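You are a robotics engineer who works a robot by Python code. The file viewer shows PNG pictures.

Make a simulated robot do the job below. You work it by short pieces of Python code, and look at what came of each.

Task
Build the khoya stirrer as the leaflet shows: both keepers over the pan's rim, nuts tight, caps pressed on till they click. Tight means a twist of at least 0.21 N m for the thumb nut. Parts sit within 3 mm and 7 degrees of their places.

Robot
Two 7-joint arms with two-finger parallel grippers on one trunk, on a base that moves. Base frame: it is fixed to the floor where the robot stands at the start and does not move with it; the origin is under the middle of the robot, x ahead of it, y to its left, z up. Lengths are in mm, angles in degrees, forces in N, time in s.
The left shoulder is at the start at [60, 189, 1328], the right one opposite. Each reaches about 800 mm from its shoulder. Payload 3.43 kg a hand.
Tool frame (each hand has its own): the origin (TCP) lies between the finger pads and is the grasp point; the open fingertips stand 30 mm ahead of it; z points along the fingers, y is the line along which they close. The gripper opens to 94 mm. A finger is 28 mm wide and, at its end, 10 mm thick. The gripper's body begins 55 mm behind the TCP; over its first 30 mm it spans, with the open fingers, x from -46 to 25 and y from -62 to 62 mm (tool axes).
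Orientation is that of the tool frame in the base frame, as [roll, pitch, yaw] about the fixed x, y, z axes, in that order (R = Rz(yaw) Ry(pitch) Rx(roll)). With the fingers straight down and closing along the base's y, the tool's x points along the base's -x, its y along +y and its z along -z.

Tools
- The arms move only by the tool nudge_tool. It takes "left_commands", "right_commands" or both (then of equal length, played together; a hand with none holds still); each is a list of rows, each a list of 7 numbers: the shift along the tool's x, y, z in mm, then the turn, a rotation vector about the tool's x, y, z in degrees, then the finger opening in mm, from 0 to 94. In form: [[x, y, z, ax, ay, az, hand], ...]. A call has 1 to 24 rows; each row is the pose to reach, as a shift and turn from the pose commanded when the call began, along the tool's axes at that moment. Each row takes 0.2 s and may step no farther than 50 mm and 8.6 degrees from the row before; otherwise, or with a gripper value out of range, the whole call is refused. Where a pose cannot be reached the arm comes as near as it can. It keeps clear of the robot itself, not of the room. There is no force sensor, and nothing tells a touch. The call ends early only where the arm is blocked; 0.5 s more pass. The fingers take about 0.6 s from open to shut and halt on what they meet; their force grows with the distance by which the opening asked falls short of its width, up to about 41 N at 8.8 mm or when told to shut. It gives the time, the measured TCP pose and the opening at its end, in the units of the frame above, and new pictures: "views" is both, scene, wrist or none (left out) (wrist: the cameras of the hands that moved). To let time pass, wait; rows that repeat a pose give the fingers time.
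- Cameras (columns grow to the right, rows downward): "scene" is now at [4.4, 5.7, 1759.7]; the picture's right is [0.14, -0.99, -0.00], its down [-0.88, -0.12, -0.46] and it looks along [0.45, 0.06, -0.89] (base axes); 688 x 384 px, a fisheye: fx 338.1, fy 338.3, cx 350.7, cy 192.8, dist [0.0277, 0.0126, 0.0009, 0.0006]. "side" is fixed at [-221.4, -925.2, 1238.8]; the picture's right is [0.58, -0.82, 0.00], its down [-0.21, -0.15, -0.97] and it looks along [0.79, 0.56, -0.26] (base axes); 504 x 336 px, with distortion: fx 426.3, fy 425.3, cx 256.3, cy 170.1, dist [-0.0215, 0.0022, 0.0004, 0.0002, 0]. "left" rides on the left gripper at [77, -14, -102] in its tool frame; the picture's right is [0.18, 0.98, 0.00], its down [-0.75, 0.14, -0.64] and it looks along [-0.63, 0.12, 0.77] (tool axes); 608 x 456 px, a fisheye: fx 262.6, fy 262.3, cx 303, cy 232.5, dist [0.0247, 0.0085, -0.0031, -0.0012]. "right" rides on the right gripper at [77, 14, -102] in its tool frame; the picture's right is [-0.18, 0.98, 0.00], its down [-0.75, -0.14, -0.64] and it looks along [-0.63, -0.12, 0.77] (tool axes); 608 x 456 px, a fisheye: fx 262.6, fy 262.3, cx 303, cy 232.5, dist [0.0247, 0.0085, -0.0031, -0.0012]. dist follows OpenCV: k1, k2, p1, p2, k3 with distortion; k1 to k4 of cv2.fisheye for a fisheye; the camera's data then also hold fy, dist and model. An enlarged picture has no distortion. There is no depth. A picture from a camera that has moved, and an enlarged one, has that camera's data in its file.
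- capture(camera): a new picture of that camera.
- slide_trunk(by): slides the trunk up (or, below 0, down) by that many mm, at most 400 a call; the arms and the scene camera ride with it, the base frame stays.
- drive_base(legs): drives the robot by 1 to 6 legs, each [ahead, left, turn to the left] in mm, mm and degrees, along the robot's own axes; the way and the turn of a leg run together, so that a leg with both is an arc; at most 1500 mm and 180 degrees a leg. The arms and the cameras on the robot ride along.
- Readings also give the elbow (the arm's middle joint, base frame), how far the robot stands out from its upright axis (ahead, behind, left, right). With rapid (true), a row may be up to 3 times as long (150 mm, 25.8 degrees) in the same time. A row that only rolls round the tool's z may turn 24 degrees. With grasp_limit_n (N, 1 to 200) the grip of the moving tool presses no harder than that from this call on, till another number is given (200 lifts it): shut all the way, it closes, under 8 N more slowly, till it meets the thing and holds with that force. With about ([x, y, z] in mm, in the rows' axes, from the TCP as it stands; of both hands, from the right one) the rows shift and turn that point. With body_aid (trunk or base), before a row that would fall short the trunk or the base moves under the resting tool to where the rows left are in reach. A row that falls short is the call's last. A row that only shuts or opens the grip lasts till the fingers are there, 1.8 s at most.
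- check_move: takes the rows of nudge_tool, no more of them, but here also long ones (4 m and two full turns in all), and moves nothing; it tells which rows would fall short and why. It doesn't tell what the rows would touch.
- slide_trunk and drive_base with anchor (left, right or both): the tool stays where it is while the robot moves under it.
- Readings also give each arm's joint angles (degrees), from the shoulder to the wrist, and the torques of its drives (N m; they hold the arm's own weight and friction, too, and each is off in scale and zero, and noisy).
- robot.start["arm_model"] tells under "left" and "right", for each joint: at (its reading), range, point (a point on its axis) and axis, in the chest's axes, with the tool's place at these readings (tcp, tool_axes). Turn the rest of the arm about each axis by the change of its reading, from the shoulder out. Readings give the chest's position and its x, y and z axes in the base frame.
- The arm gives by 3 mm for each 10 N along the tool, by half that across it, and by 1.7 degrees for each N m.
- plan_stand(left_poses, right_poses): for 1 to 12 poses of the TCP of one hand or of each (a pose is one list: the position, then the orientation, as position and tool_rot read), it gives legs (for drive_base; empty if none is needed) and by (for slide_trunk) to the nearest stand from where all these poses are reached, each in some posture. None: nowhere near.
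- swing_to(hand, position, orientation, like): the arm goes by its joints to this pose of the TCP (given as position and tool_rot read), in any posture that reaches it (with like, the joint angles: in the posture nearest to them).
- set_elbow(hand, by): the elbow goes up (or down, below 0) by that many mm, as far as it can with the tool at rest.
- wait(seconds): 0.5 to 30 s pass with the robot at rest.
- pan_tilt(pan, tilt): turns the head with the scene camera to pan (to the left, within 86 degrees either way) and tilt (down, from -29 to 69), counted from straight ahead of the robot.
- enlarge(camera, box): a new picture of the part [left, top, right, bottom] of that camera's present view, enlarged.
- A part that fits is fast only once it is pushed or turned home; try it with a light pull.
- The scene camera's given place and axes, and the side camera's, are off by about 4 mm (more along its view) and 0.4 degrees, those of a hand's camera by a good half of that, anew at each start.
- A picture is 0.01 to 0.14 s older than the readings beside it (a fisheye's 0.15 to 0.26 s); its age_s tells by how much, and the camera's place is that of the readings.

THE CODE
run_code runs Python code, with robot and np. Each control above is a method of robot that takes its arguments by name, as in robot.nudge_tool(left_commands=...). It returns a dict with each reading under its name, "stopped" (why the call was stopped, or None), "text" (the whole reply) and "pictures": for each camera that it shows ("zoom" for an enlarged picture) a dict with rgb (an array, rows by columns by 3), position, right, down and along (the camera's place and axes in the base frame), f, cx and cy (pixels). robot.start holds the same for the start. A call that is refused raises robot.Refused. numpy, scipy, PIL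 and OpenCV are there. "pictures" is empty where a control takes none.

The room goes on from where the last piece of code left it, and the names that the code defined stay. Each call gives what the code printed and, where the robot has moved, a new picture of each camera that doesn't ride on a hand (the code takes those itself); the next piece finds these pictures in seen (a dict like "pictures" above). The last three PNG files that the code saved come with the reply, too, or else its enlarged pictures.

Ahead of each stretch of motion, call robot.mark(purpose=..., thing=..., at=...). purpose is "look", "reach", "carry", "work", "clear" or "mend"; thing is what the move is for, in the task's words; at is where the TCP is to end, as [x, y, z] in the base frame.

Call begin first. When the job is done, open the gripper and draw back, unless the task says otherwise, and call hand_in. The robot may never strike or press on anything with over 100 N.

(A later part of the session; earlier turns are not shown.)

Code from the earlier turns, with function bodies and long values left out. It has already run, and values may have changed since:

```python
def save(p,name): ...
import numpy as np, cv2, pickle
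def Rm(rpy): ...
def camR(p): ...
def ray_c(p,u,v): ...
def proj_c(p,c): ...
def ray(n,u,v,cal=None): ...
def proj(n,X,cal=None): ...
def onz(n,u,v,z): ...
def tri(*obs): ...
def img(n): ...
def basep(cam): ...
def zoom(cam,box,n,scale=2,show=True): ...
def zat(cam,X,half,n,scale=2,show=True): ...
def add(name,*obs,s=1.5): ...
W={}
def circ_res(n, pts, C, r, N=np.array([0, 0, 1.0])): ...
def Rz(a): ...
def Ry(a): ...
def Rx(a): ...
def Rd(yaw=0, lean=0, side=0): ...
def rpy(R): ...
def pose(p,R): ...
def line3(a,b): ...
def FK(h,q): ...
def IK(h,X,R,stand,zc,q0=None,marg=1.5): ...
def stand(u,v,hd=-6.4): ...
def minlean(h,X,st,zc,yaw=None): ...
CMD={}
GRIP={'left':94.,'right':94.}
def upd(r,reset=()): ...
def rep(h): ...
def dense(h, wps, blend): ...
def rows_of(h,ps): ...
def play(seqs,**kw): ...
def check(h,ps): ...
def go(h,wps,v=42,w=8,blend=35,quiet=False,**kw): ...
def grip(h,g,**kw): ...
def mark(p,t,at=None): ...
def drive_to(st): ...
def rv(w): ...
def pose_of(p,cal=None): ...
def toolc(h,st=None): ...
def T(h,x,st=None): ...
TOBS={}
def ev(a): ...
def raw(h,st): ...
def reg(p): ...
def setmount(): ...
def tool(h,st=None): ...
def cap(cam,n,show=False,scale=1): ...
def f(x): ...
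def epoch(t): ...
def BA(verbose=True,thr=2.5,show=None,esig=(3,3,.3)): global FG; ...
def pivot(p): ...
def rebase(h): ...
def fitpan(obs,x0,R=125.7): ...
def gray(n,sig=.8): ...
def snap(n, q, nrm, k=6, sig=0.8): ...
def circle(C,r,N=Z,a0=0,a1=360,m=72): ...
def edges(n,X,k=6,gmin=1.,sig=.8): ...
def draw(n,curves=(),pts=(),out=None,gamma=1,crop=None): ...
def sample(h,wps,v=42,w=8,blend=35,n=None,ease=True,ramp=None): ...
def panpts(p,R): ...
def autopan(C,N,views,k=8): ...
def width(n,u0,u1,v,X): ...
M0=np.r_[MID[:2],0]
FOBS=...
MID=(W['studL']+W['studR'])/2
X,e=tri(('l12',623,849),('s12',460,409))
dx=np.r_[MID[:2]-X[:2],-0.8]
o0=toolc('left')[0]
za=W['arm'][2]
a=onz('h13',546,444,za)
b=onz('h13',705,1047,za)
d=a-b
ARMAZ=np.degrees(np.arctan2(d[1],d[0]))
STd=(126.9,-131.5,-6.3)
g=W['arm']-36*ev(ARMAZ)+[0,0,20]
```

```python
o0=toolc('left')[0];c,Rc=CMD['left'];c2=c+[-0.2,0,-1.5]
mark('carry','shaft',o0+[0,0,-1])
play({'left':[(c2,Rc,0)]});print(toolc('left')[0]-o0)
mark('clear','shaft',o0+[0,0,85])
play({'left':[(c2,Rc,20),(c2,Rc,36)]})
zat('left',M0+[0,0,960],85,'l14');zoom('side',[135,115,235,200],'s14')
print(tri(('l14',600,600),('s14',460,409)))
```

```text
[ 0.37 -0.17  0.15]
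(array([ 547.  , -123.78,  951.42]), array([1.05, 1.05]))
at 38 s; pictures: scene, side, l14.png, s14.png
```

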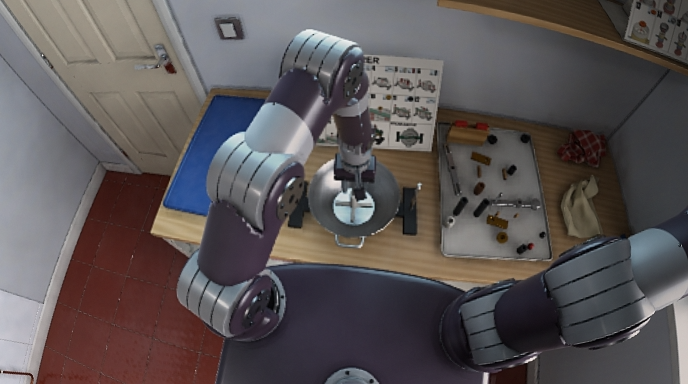

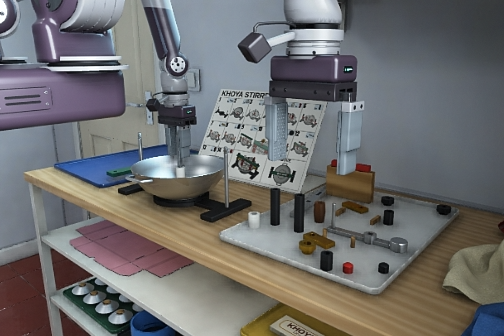

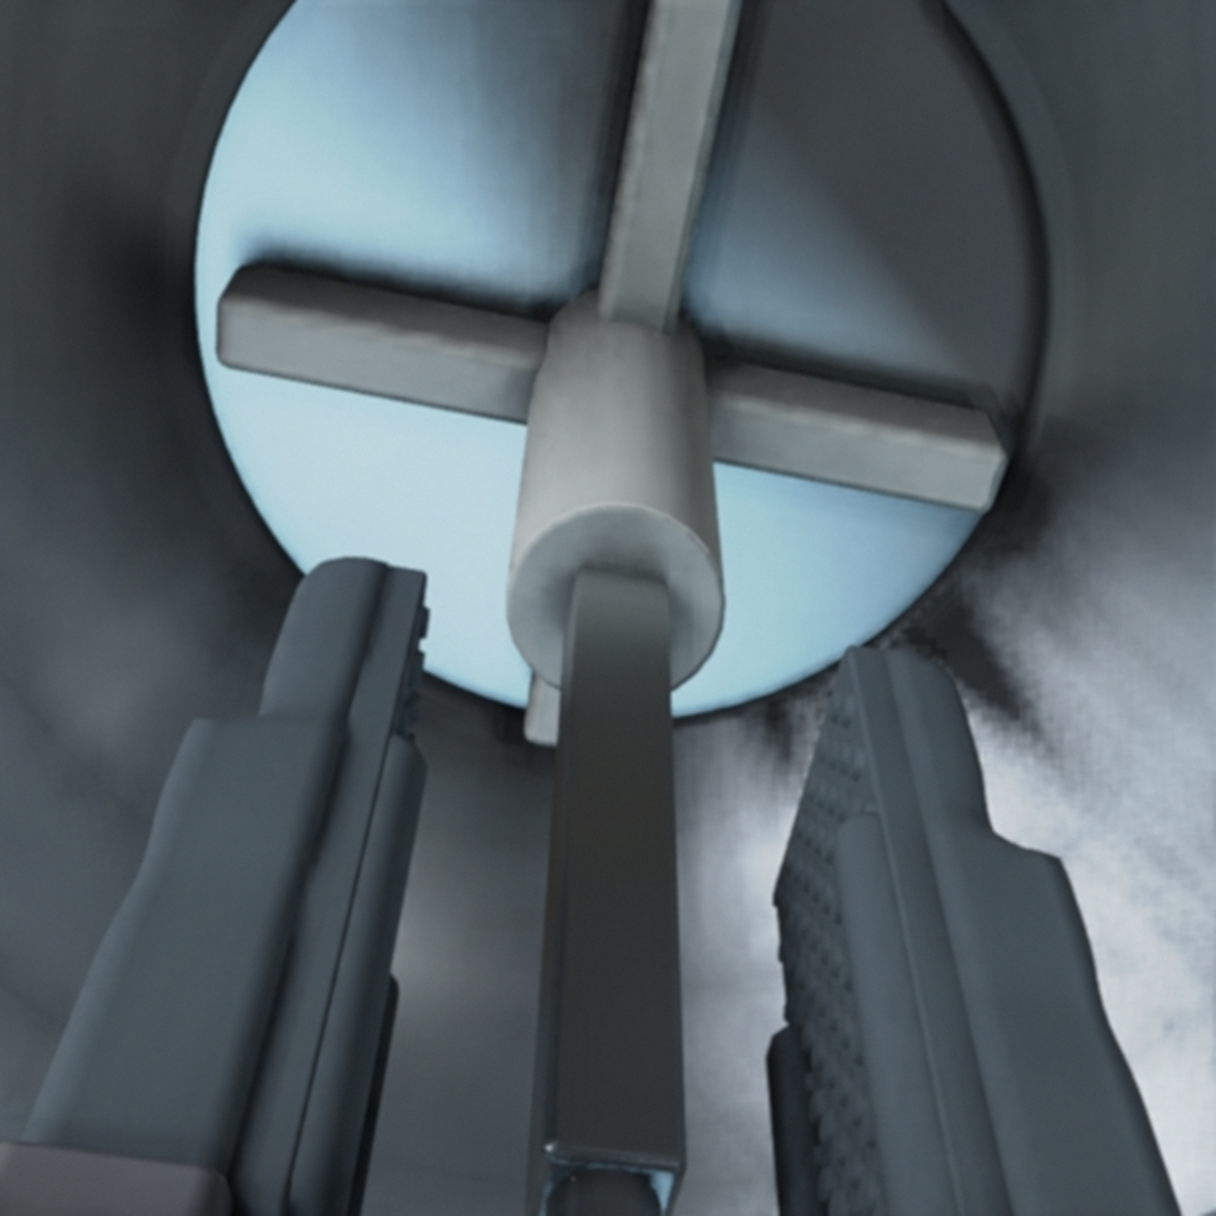

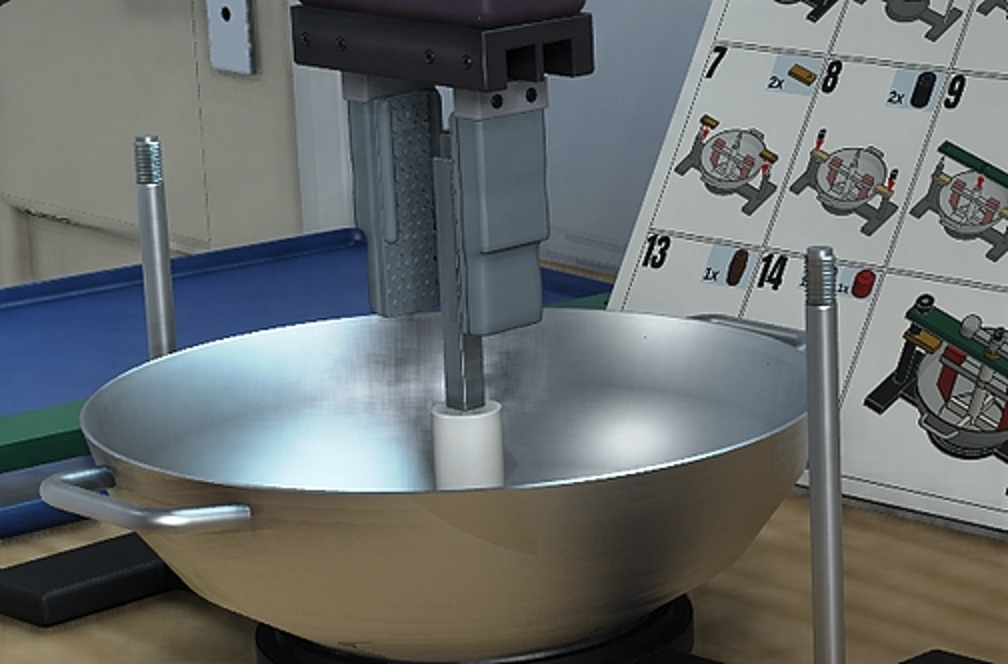

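```python
print(tri(('l14',616,604),('s14',466,410)))
def both(lw,rw,lkw={},rkw={}):
    a=sample('left',lw,**lkw);b=sample('right',rw,**rkw);n=max(len(a),len(b))
    a+=[a[-1]]*(n-len(a));b+=[b[-1]]*(n-len(b))
    print(n,check('left',a)['text'],'|',check('right',b)['text']);return {'left':a,'right':b}
rebase('left');rebase('right')
o=CMD['left'][0]
Ga=W['arm']*[1,1,0]-37*ev(ARMAZ)+[0,0,897.];Ra=Rd(ARMAZ-180)
sq=both([(o+[0,0,100],),([590,300,1115],Rd(-8.8),60)],[([450,-560,1090],Rd(-90),60),(Ga+[-8,-5,115],Rd(ARMAZ-175),40),(Ga+[0,0,70],Ra,38)],dict(blend=25),dict(blend=40,w=8.3))
mark('reach','slotted arm',Ga)
play(sq);rep('left');rep('right')
cap('right','r15f',True,2);zat('right',W['arm']-20*ev(ARMAZ),70,'r15')
print(proj('r15',W['arm']))
```

```text
(array([ 549.17, -122.67,  949.9 ]), array([0.22, 0.22]))
23 every row is in reach | every row is in reach
left t=44.1 pos [ 588.79  299.54 1113.42] rot [-179.8, -0.3, 171.8] grip 59.7 err [-1.21 -0.46 -1.58] [-0.13  0.49  0.49] stopped None
   q [40.0, 45.9, 5.0, 90.9, 0.0, 38.4, -41.6] tq [0.25, -11.68, -10.05, -4.01, -0.06, -0.01, 0.07] chest [131.9, -129.6, 1328.2]
right t=44.1 pos [ 652.97 -435.96  966.54] rot [180.0, -0.1, 6.0] grip 38.0 err [-0.85  0.66 -0.46] [-0.18 -0.1   0.06] stopped None
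   q [6.5, 63.7, 26.2, 51.6, -0.1, 38.3, 161.1] tq [1.16, -17.82, -8.9, -4.22, -0.01, -0.11, -0.05] chest [131.9, -129.6, 1328.2]
[574.16 470.08]
at 44 s; pictures: scene, side, r15f.png, r15.png
```

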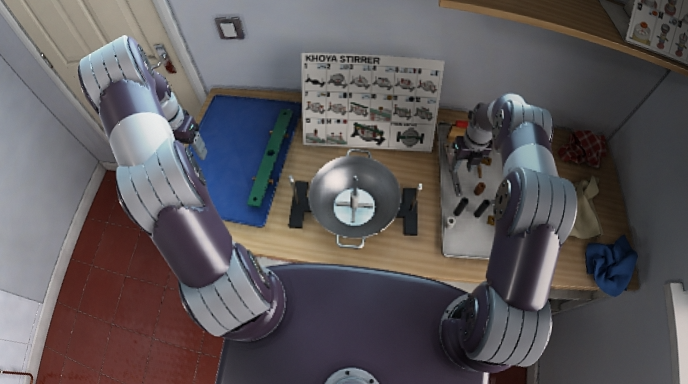

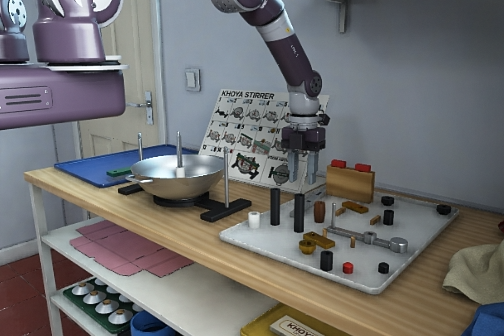

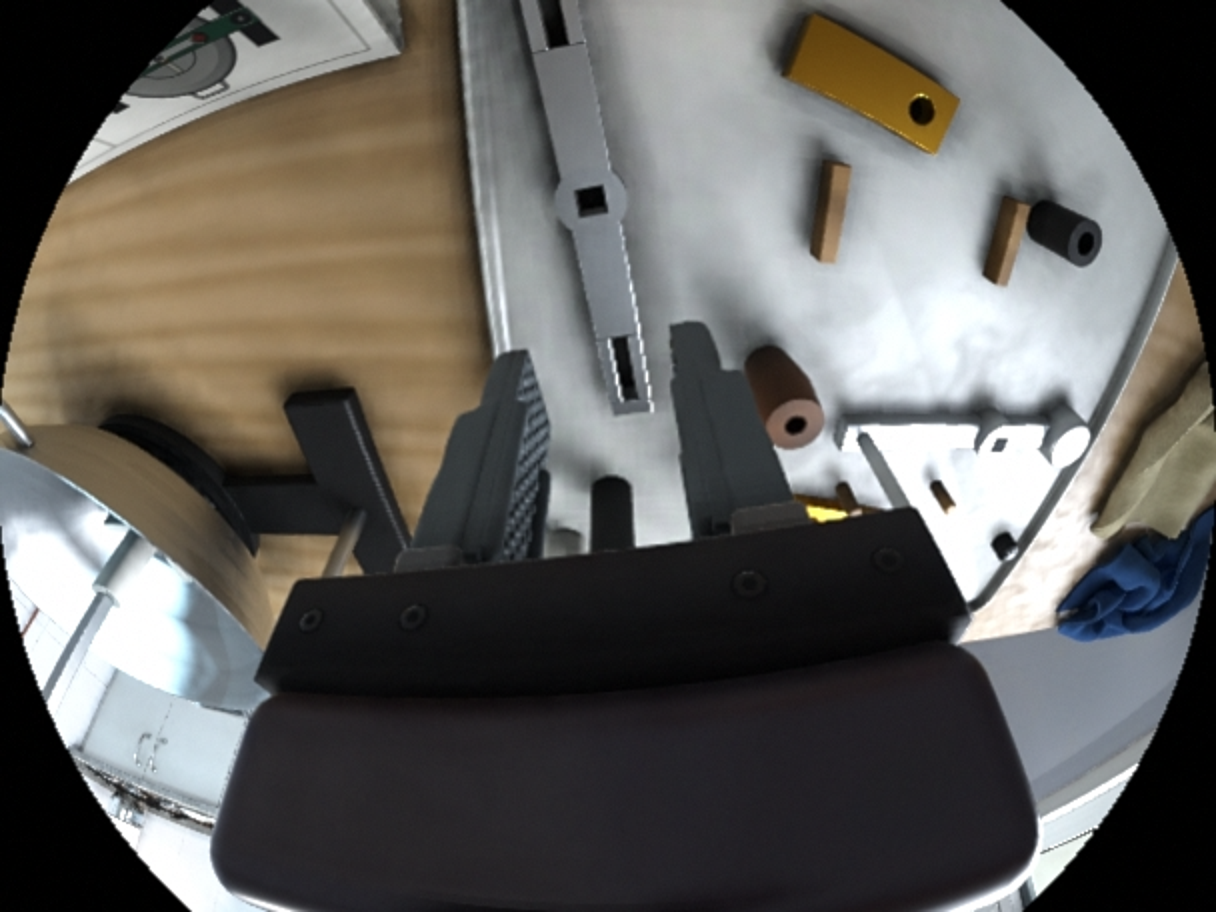

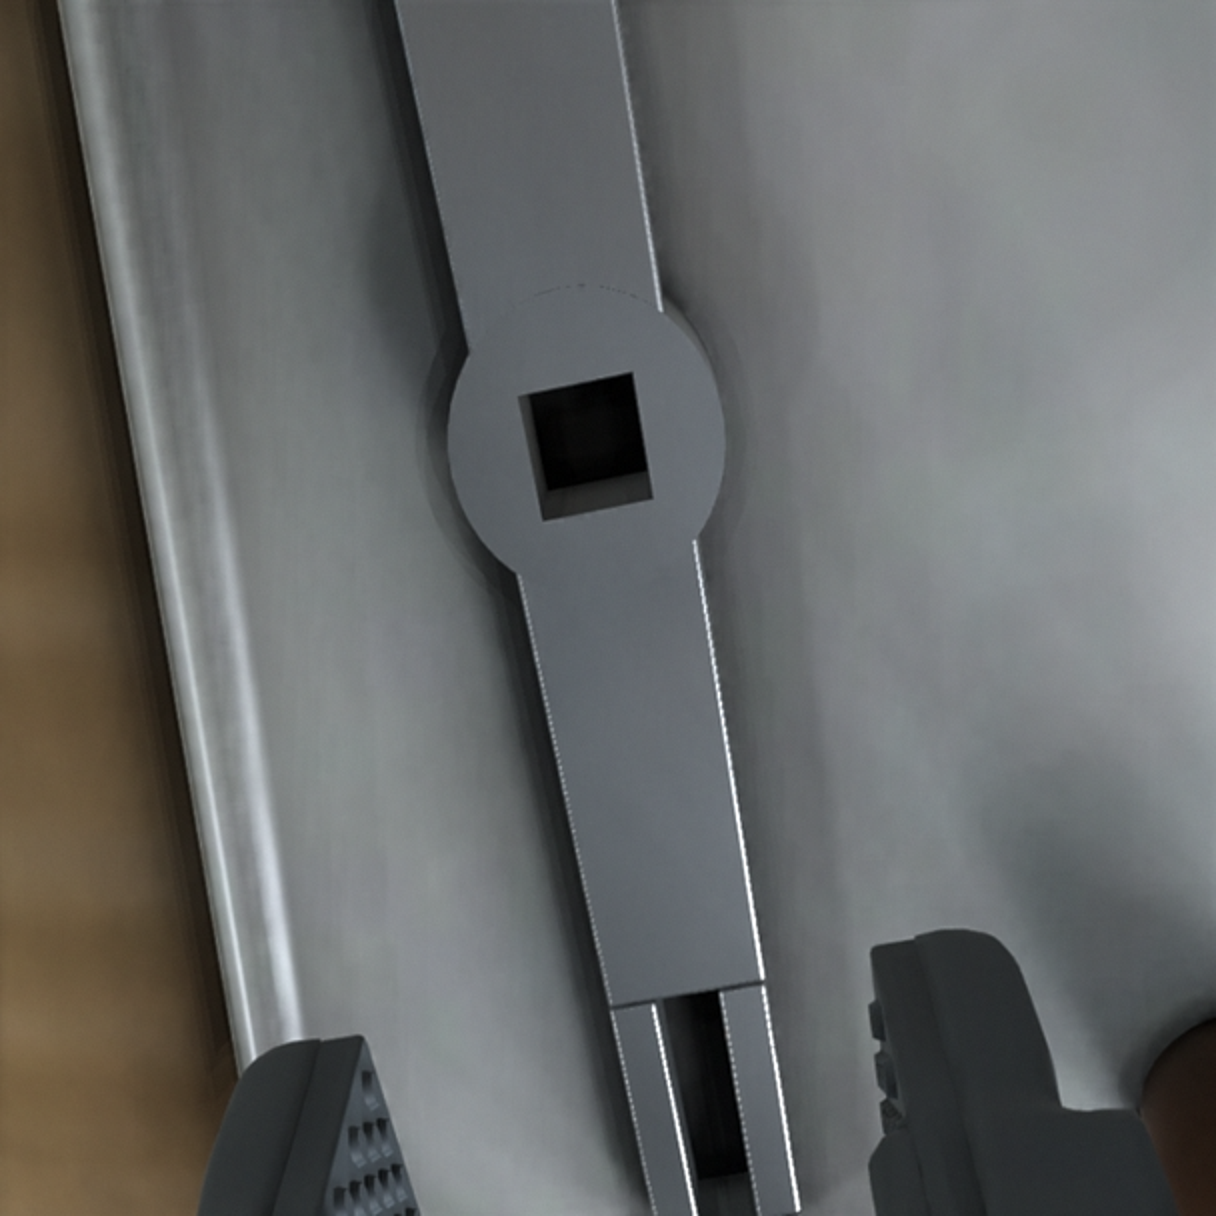

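```python
zat('right',[690,-570,885],60,'r15b');zat('side',T('right',[0,0,0]),42,'s15');zat('right',W['grip']+[-20,-40,-10],60,'r15c')
print(proj('s15',T('right',[[13.8,20.1,30],[-13.8,20.1,30],[13.8,-20.1,30],[-13.8,-20.1,30]])))
```

```text
[[619.37 474.13]
 [567.06 509.07]
 [440.61 448.4 ]
 [385.27 482.11]]
at 44 s; pictures: r15b.png, s15.png, r15c.png
```

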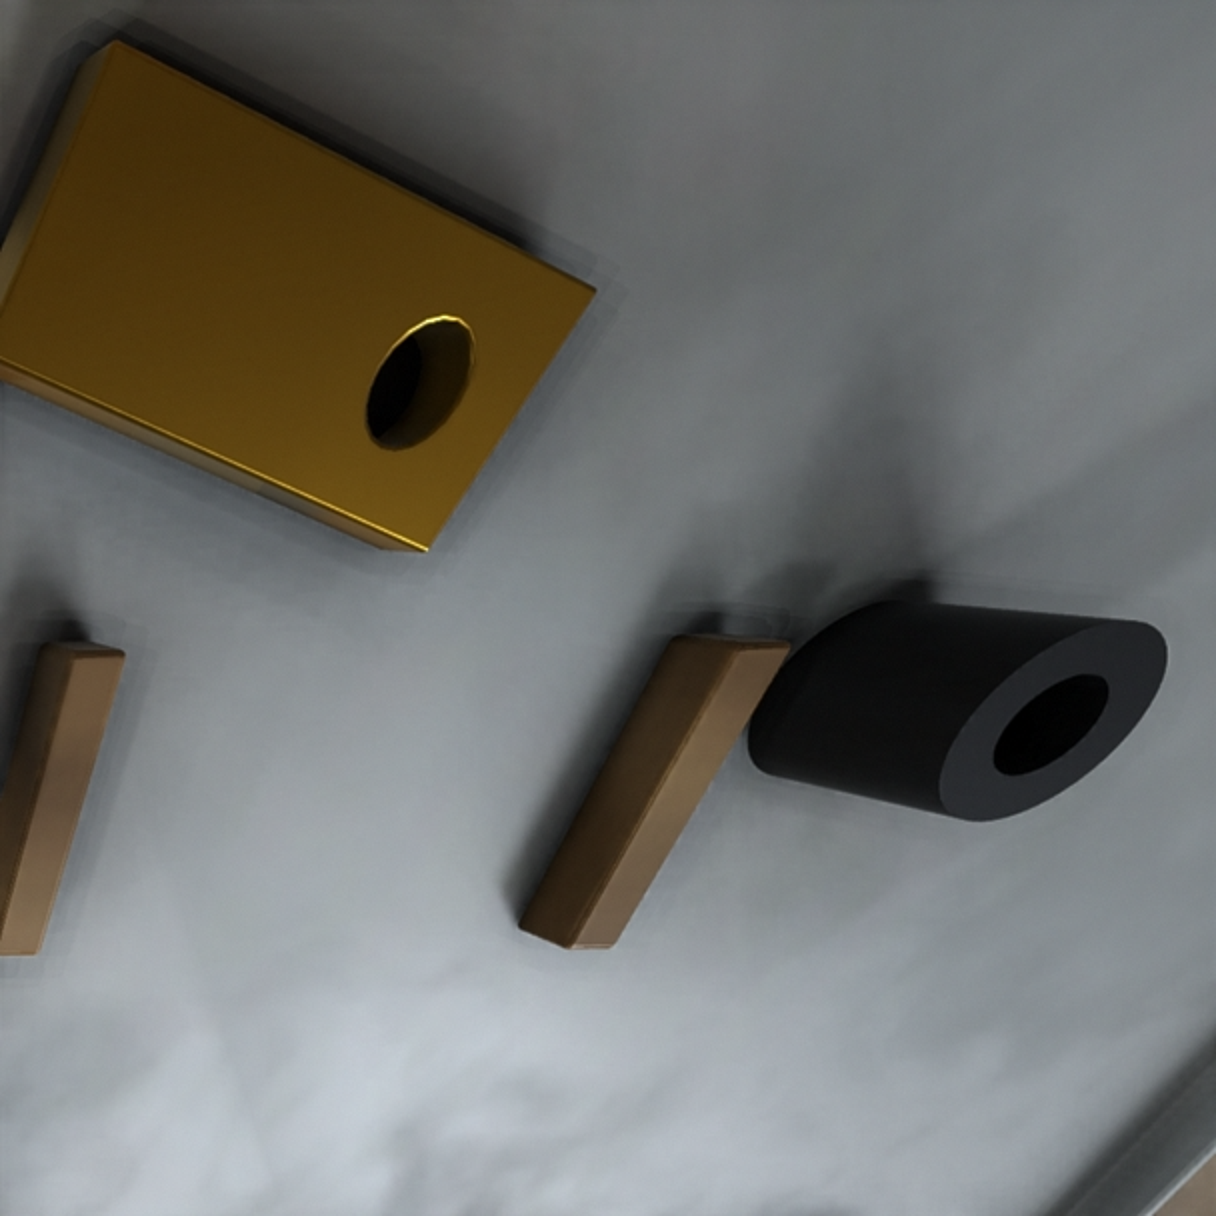

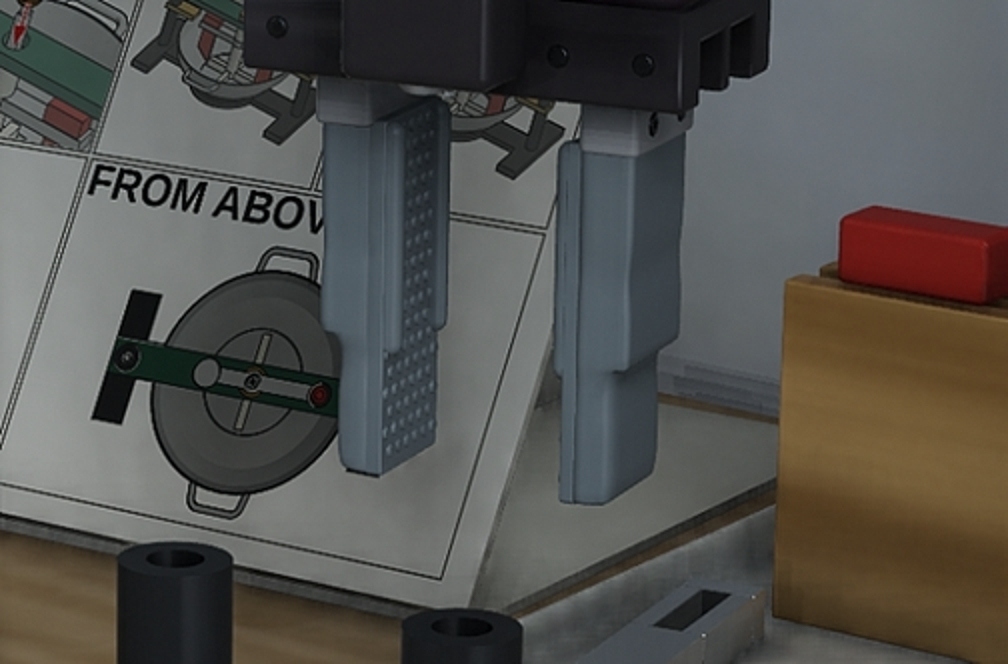

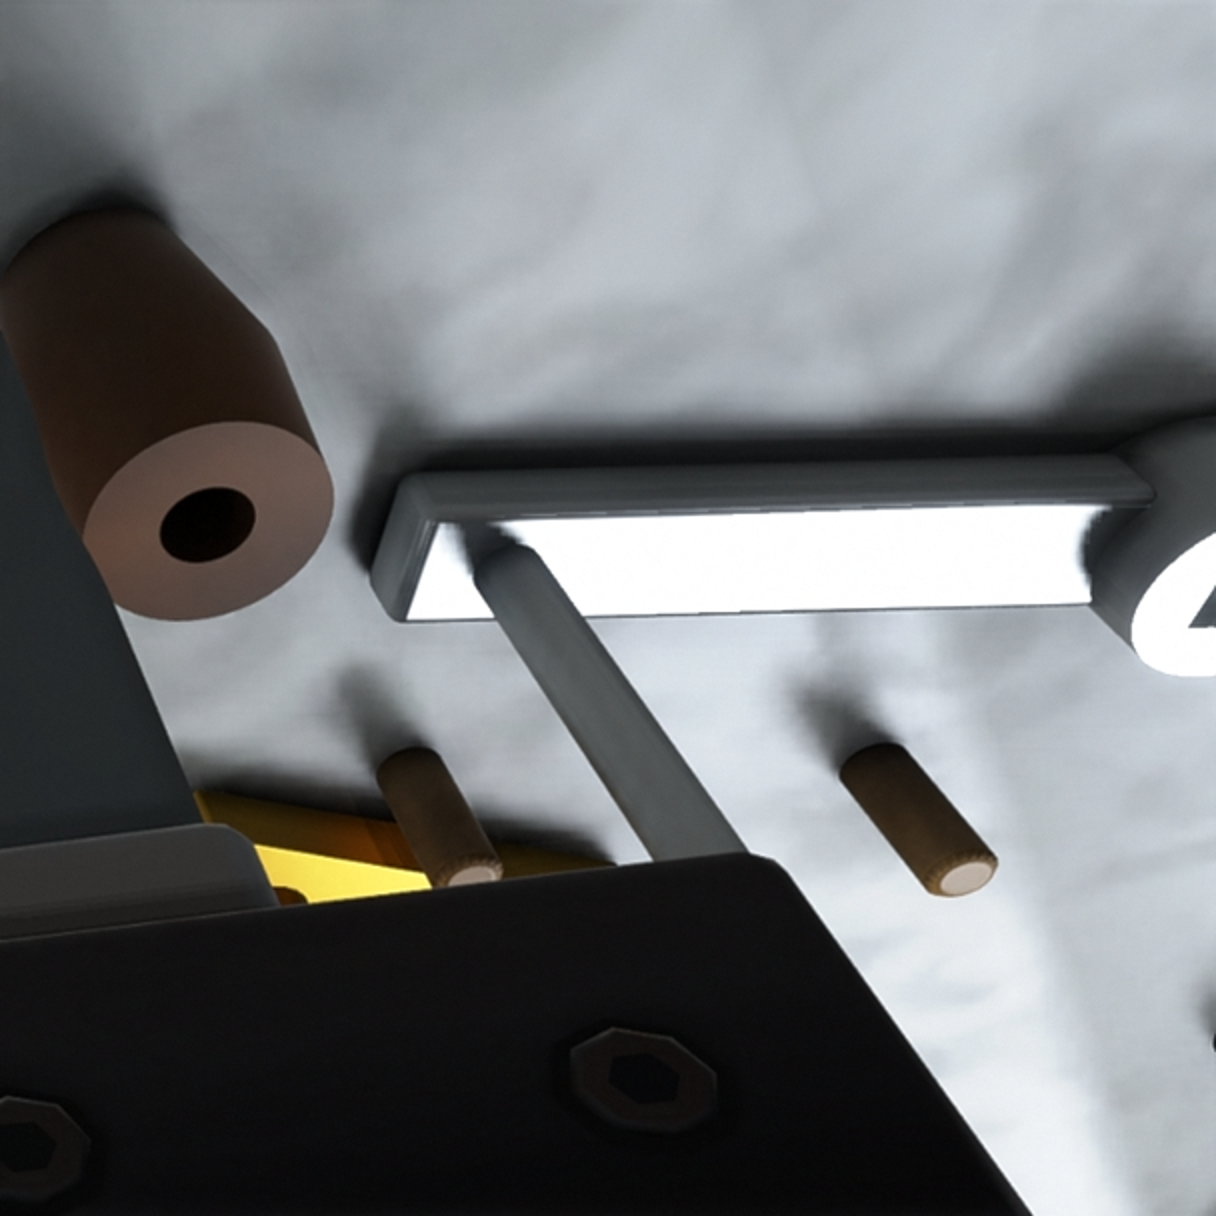

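```python
add('arm',('r15',587,446));add('k2',('r15b',420,383,2));add('sp2',('r15b',1051,724,2));add('grip',('r15c',208,525,2));add('crank',('r15f',999,444))
FOBS+=[('s15','right',1,-1,436,443,2),('s15','right',-1,-1,382,476,2),('s15','right',-1,1,560,502,2),('r15','right',1,-1,362,1035,3),('r15','right',1,1,871,948,3)]
BA(show=['arm','k2','sp2','grip','studL','studR'])
za=W['arm'][2];q=np.array([onz('r15',*p,za) for p in ((518,396),(633,372),(653,498),(542,521))]);print(np.linalg.norm(q-np.roll(q,1,0),axis=1))
a=onz('r15',503,0,za);b=onz('r15',726,1210,za);d=a-b;print(np.degrees(np.arctan2(d[1],d[0])))
print('floor',[ (z,(onz('r15',647,472,z)-q[2]).round(2)) for z in (864,865,866)])
```

```text
scene [-1.28  2.35 -3.5   0.55  0.02 -0.17] +- [0.83 1.06 1.03 0.07 0.05 0.04]
side [-0.71  0.66  2.11 -0.14 -0.34  0.26] +- [0.61 0.83 0.92 0.04 0.03 0.04]
left [ 1.75 -1.83 -2.55  0.03  0.05 -0.15] +- [0.17 0.45 0.54 0.06 0.04 0.04]
right [ 0.08 -0.05  2.35 -0.07  0.11 -0.02] +- [0.28 0.48 0.62 0.08 0.08 0.08]
FG [13.71  0.96 29.92] chi2 249.9 dof 274 epochs [ 0.35 -0.75  0.01] [0.45 0.5  0.04]
studL [ 557.3    42.1  1026.07] +- [0.27 0.31 0.67]
studR [ 542.95 -287.2  1026.3 ] +- [0.26 0.24 0.66]
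grip [ 611.11 -505.65  909.61] +- [0.33 0.32 0.72]
sp2 [ 688.78 -640.76  893.82] +- [0.44 0.57 0.84]
k2 [ 728.42 -558.71  873.81] +- [0.42 0.49 0.89]
arm [ 691.7  -433.58  876.03] +- [0.33 0.31 0.74]
  noise ('right', 44.1) [-0.23  0.29  0.32  0.01  0.01 -0.01]
  out studL l1L [0.89 0.06] 0.24
  out studR l1R [ 1.22 -0.23] 0.19
  out fleft s1lf [-1.19 -0.19] 0.43
  out fleft s1lf [-1.36 -0.26] 0.43
  out fleft s2f [-0.99 -1.18] 0.61
[10.65 10.71 10.58 10.75]
5.939323280809094
floor [(864, array([ -0.27,   0.52, -12.03])), (865, array([ -0.06,   0.51, -11.03])), (866, array([  0.15,   0.5 , -10.03]))]
at 44 s; pictures: none, as the robot has not moved
```

```python
Ga=W['arm']*[1,1,0]-37*ev(5.95)+[0,0,896.6];Ra=Rd(5.95-180)
rebase('right')
go('right',[(Ga,Ra,32)],v=28)
zat('right',W['arm']-15*ev(ARMAZ),75,'r16')
o,R=toolc('right');print(R.T@(W['arm']-o))
```

```text
right t=45.7 pos [ 654.1  -437.38  897.31] rot [180.0, -0.2, 6.0] grip 32.1 err [-0.8   0.04  0.71] [-0.11 -0.05 -0.02] stopped None
   q [6.7, 78.2, 22.3, 41.9, -0.1, 37.4, 160.9] tq [0.96, -18.75, -8.4, -4.4, 0.0, -0.19, -0.02] chest [131.8, -129.5, 1328.2]
[37.78  0.07 21.31]
at 46 s; pictures: scene, side, r16.png
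```

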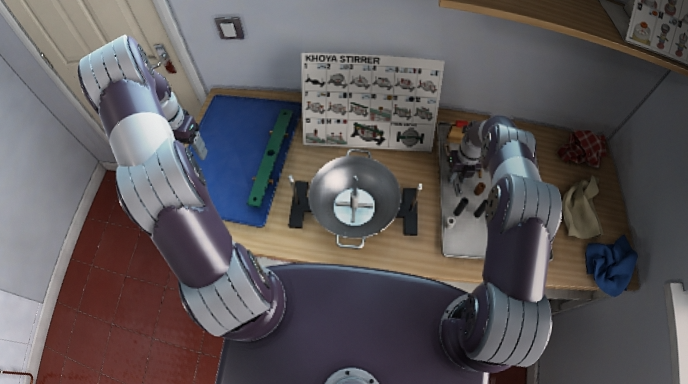

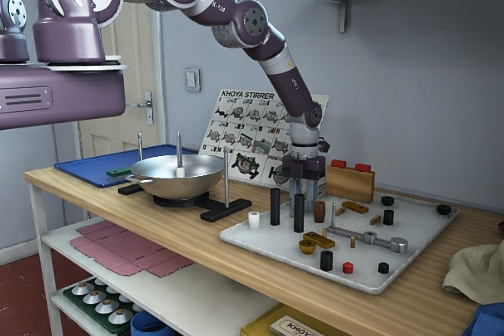

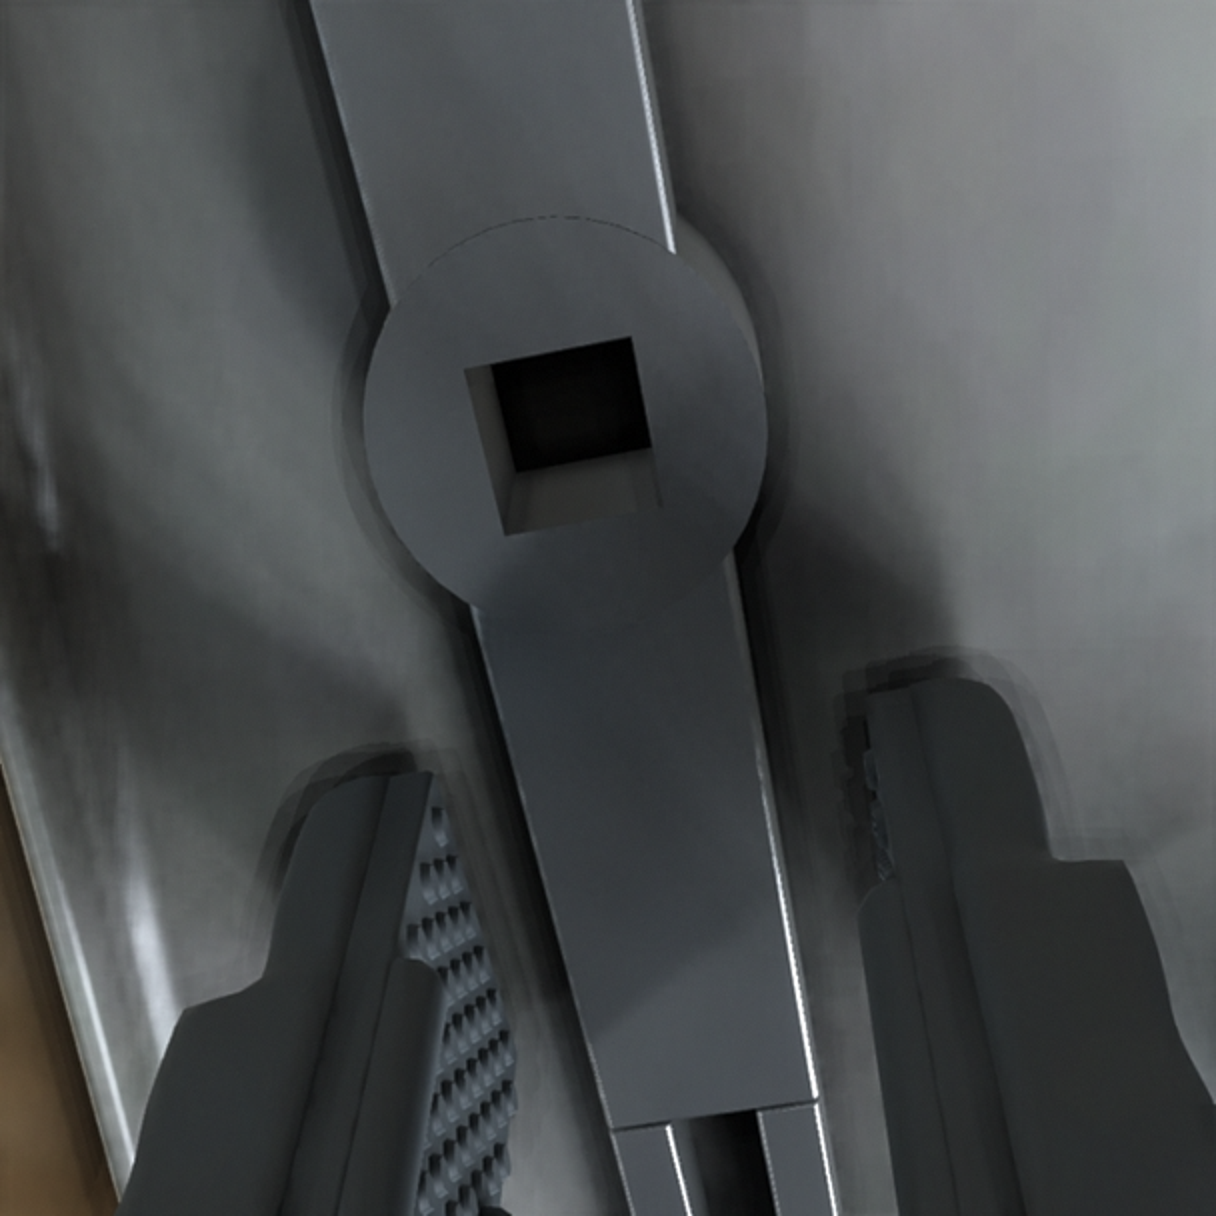

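```python
add('arm',('r16',565,437,2));FOBS+=[('r16','right',1,-1,431,771,3),('r16','right',1,1,867,693,3)];BA(verbose=False,show=['arm'],thr=5)
def close(h,d=(0,0,0),**kw):
    c=CMD[h][0]+np.array(d,float);R=CMD[h][1];g=GRIP[h]
    play({h:[(c,R,g-4),(c,R,0)] if np.any(d) else [(c,R,0)]},**kw);rep(h)
close('right',[0,0,-0.8])
o,R=toolc('right');HT=R.T@(W['arm']-o);print(HT)
zat('right',W['arm']-15*ev(ARMAZ),75,'r17',show=False)
SHP=np.array([549.2,-122.7,0]);Rp=Rd(-92.5)
tg=SHP+[0,0,1045.5+9+11.5]-Rp@HT;print(tg)
rebase('right');mark('carry','slotted arm',tg-[0,0,105])
wps=[(o+[-8,0,125],),([600,-330,1110],Rd(-135)),(tg+[0,0,18],Rp),(tg,)]
ps=sample('right',wps,blend=45);print(len(ps),check('right',ps)['text'])
play({'right':ps});rep('right')
zat('right',T('right',HT+[0,0,10]),50,'r18');zat('side',SHP+[0,0,1050],42,'s18');zat('scene',SHP+[0,0,1050],40,'h18')
```

```text
arm [ 691.99 -433.46  875.84] +- [0.28 0.25 0.72]
  noise ('right', 45.7) [-0.38 -0.21  0.1  -0.    0.   -0.  ]
  out studR l1R [ 1.23 -0.22] 0.19
right t=46.5 pos [ 654.71 -439.25  896.52] rot [-179.9, 0.0, 5.9] grip 17.1 err [-0.19 -1.83  0.72] [ 0.09 -0.06  0.08] stopped None
   q [6.8, 78.7, 21.9, 41.5, 0.3, 37.7, 160.5] tq [0.99, -19.41, -8.52, -4.08, 0.02, -0.22, -0.06] chest [131.9, -129.6, 1328.2]
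[37.66 -1.8  20.73]
[ 549.36 -160.4  1086.73]
15 every row is in reach
right t=50.0 pos [ 550.84 -156.83 1087.94] rot [-179.6, -0.1, 87.1] grip 17.1 err [1.48 3.57 1.21] [ 0.1   0.24 -0.23] stopped None
   q [-29.8, 29.6, 36.0, 80.8, 0.3, 33.7, 115.9] tq [0.58, -15.39, -8.67, -3.74, -0.03, -0.16, 0.0] chest [130.5, -128.0, 1326.8]
at 50 s; pictures: scene, side, r18.png, s18.png, h18.png
```

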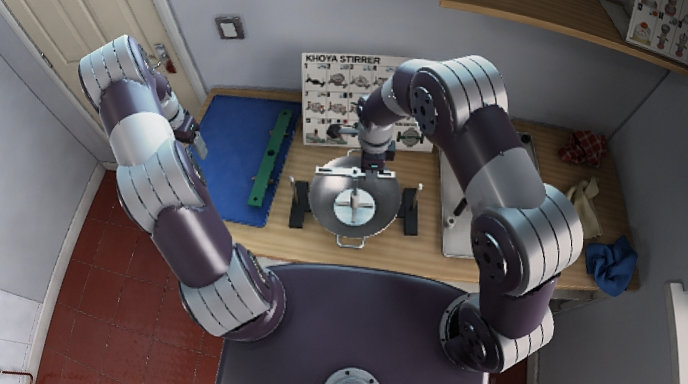

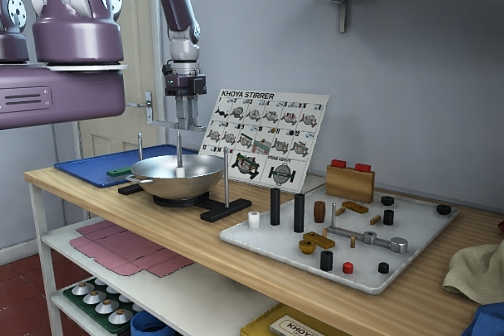

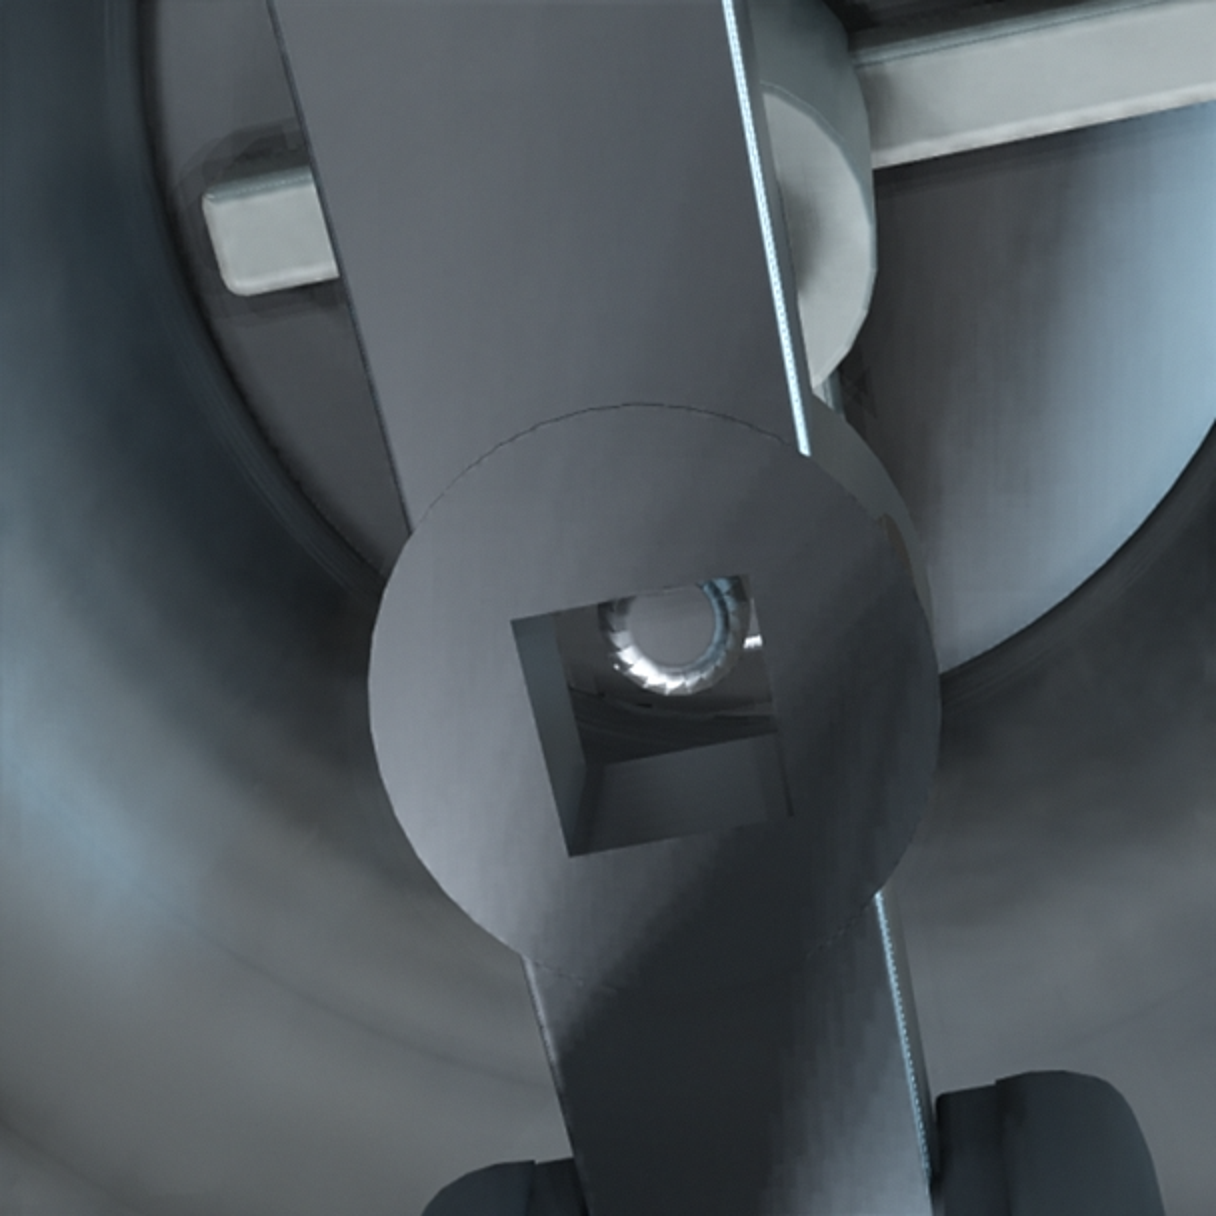

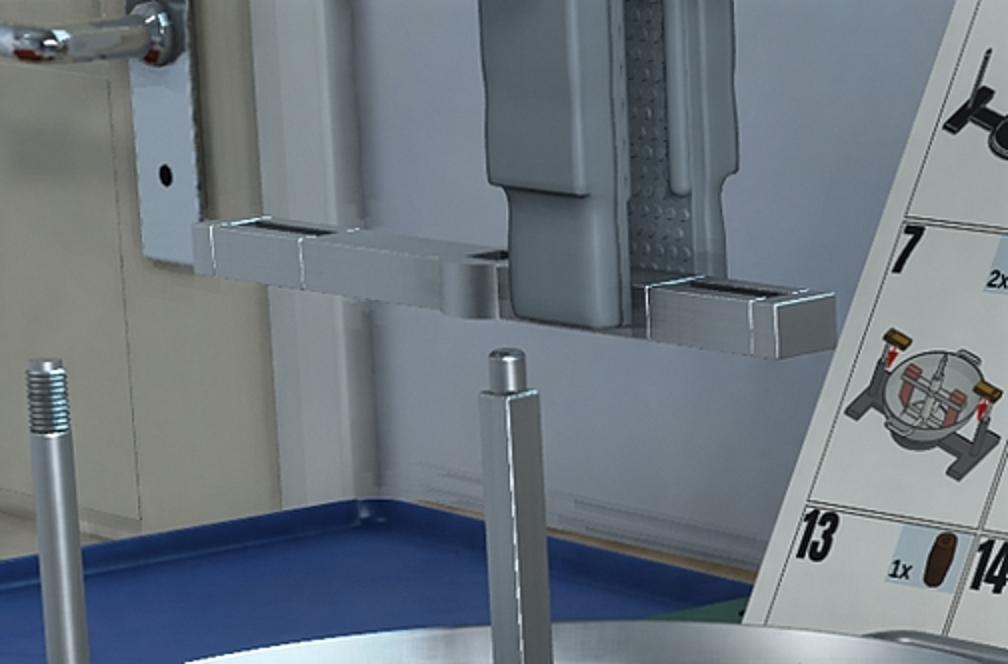

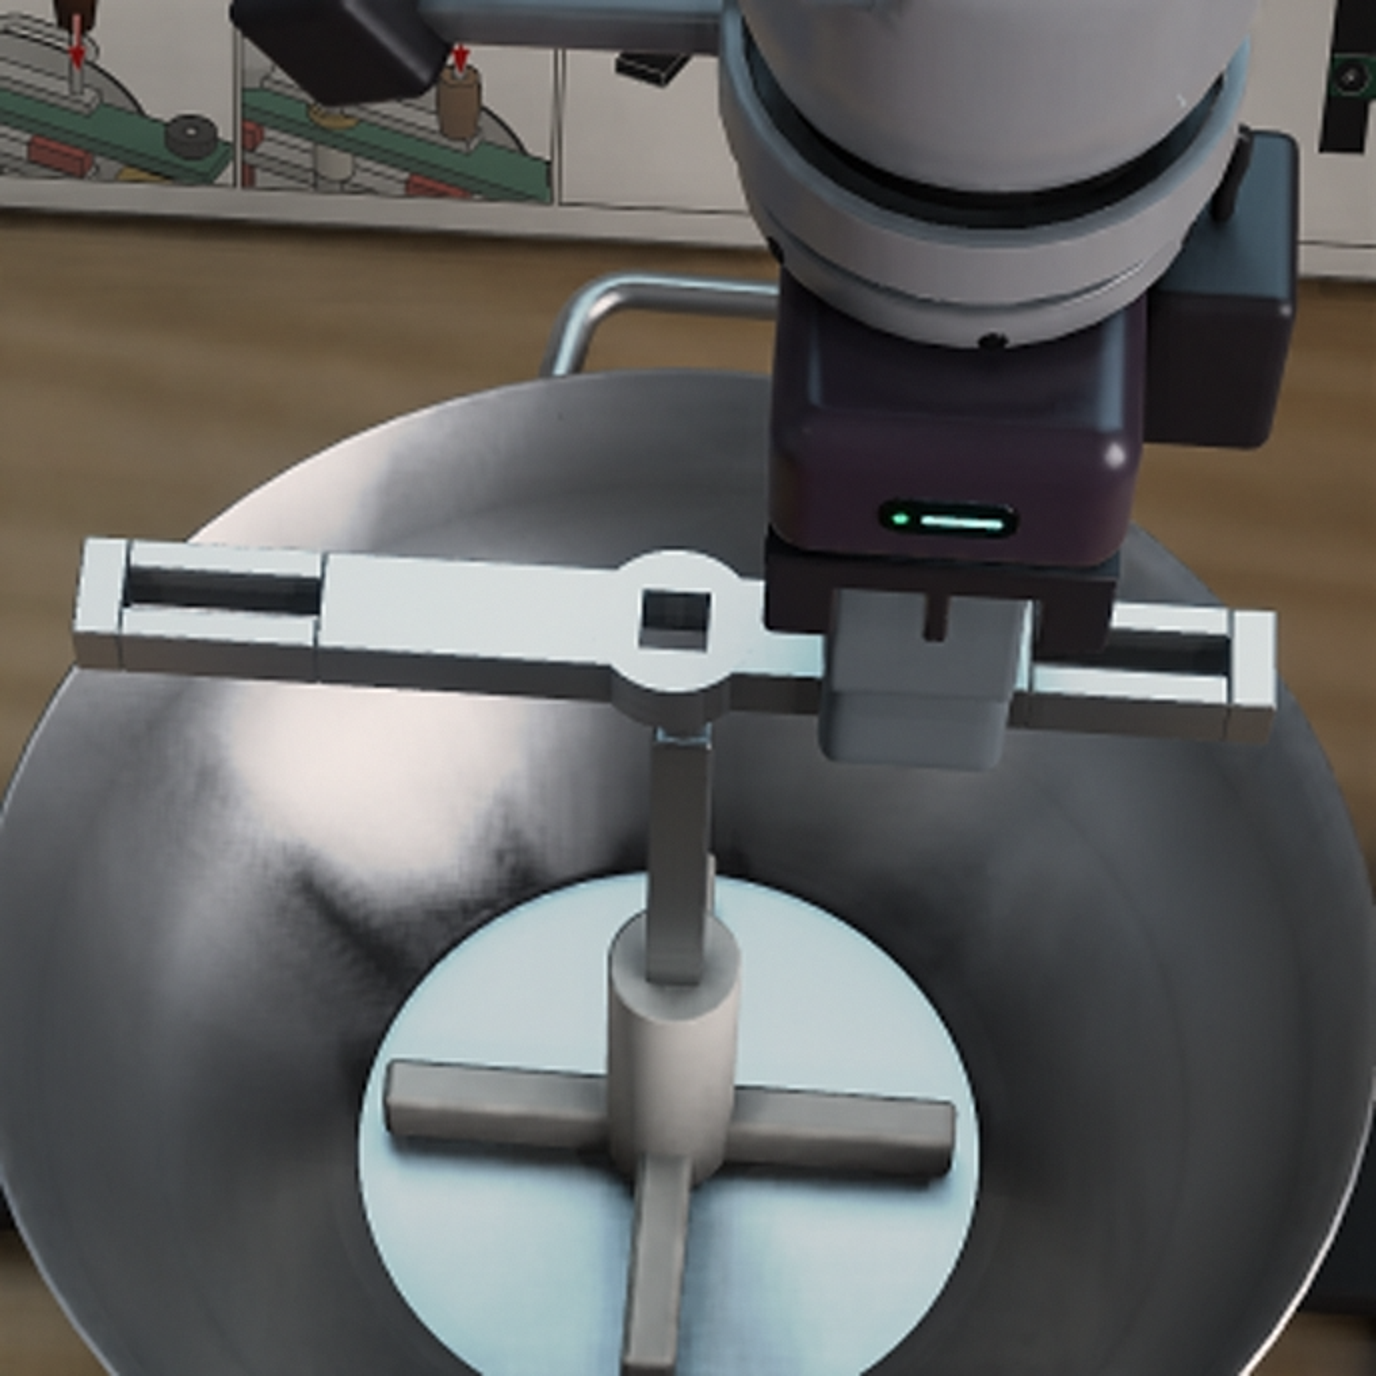

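```python
def quadc(q):
    q=np.array(q,float);h=lambda p:np.r_[p,1];x=np.cross(np.cross(h(q[0]),h(q[2])),np.cross(h(q[1]),h(q[3])));return x[:2]/x[2]
hq=[(511,621),(749,573),(793,814),(569,857)];hc=quadc(hq)
TOBS['armhole']=('right',[('r18',*hc,2),('h18',675,621,1.5),('s18',493,256,3)])
add('tip',('r18',673,624,2),('s18',506,352,1.5));add('studL',('s18',45,361))
BA(verbose=False,show=['armhole','tip'],thr=4)
H=T('right',W['armhole']);print(H,W['tip']-H)
q=np.array([onz('r18',*p,H[2]) for p in hq]);print(np.linalg.norm(q-np.roll(q,1,0),axis=1))
a=onz('h18',226,586,H[2]);b=onz('h18',1255,660,H[2]);a2=onz('h18',104,584,H[2]);print('arm az',np.degrees(np.arctan2(*(a2-b)[[1,0]])), 'side z',tri(('h18',80,628),('s18',194,224)),tri(('h18',1276,708),('s18',777,305)))
a=onz('h18',390,1080,891.5);b=onz('h18',954,1120,891.5);print('blade az',np.degrees(np.arctan2(*(a-b)[[1,0]])))
print(proj('r17',W['arm']));img('r17').save('r17.png')
```

```text
tip [ 551.64 -121.06 1045.07] +- [0.33 0.35 0.72]
armhole [37.62 -0.23 22.37] +- [0.28 0.2  0.9 ]
  noise ('right', 50.0) [-0.17 -0.19  0.08 -0.    0.    0.  ]
  noise ('scene', 50.0) [ 0.06  0.22  0.04  0.03 -0.01  0.02]
  out studR l1R [ 1.24 -0.21] 0.19
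[ 552.14 -119.4  1065.71] [ -0.5   -1.66 -20.63]
[10.82 10.88 10.8  10.82]
arm az 87.1218476696615 side z (array([ 548.02,  -25.75, 1066.03]), array([0.08, 0.08])) (array([ 538.99, -214.18, 1065.74]), array([0.34, 0.34]))
blade az 87.00726869176137
[568.66 452.97]
at 50 s; pictures: r17.png
```

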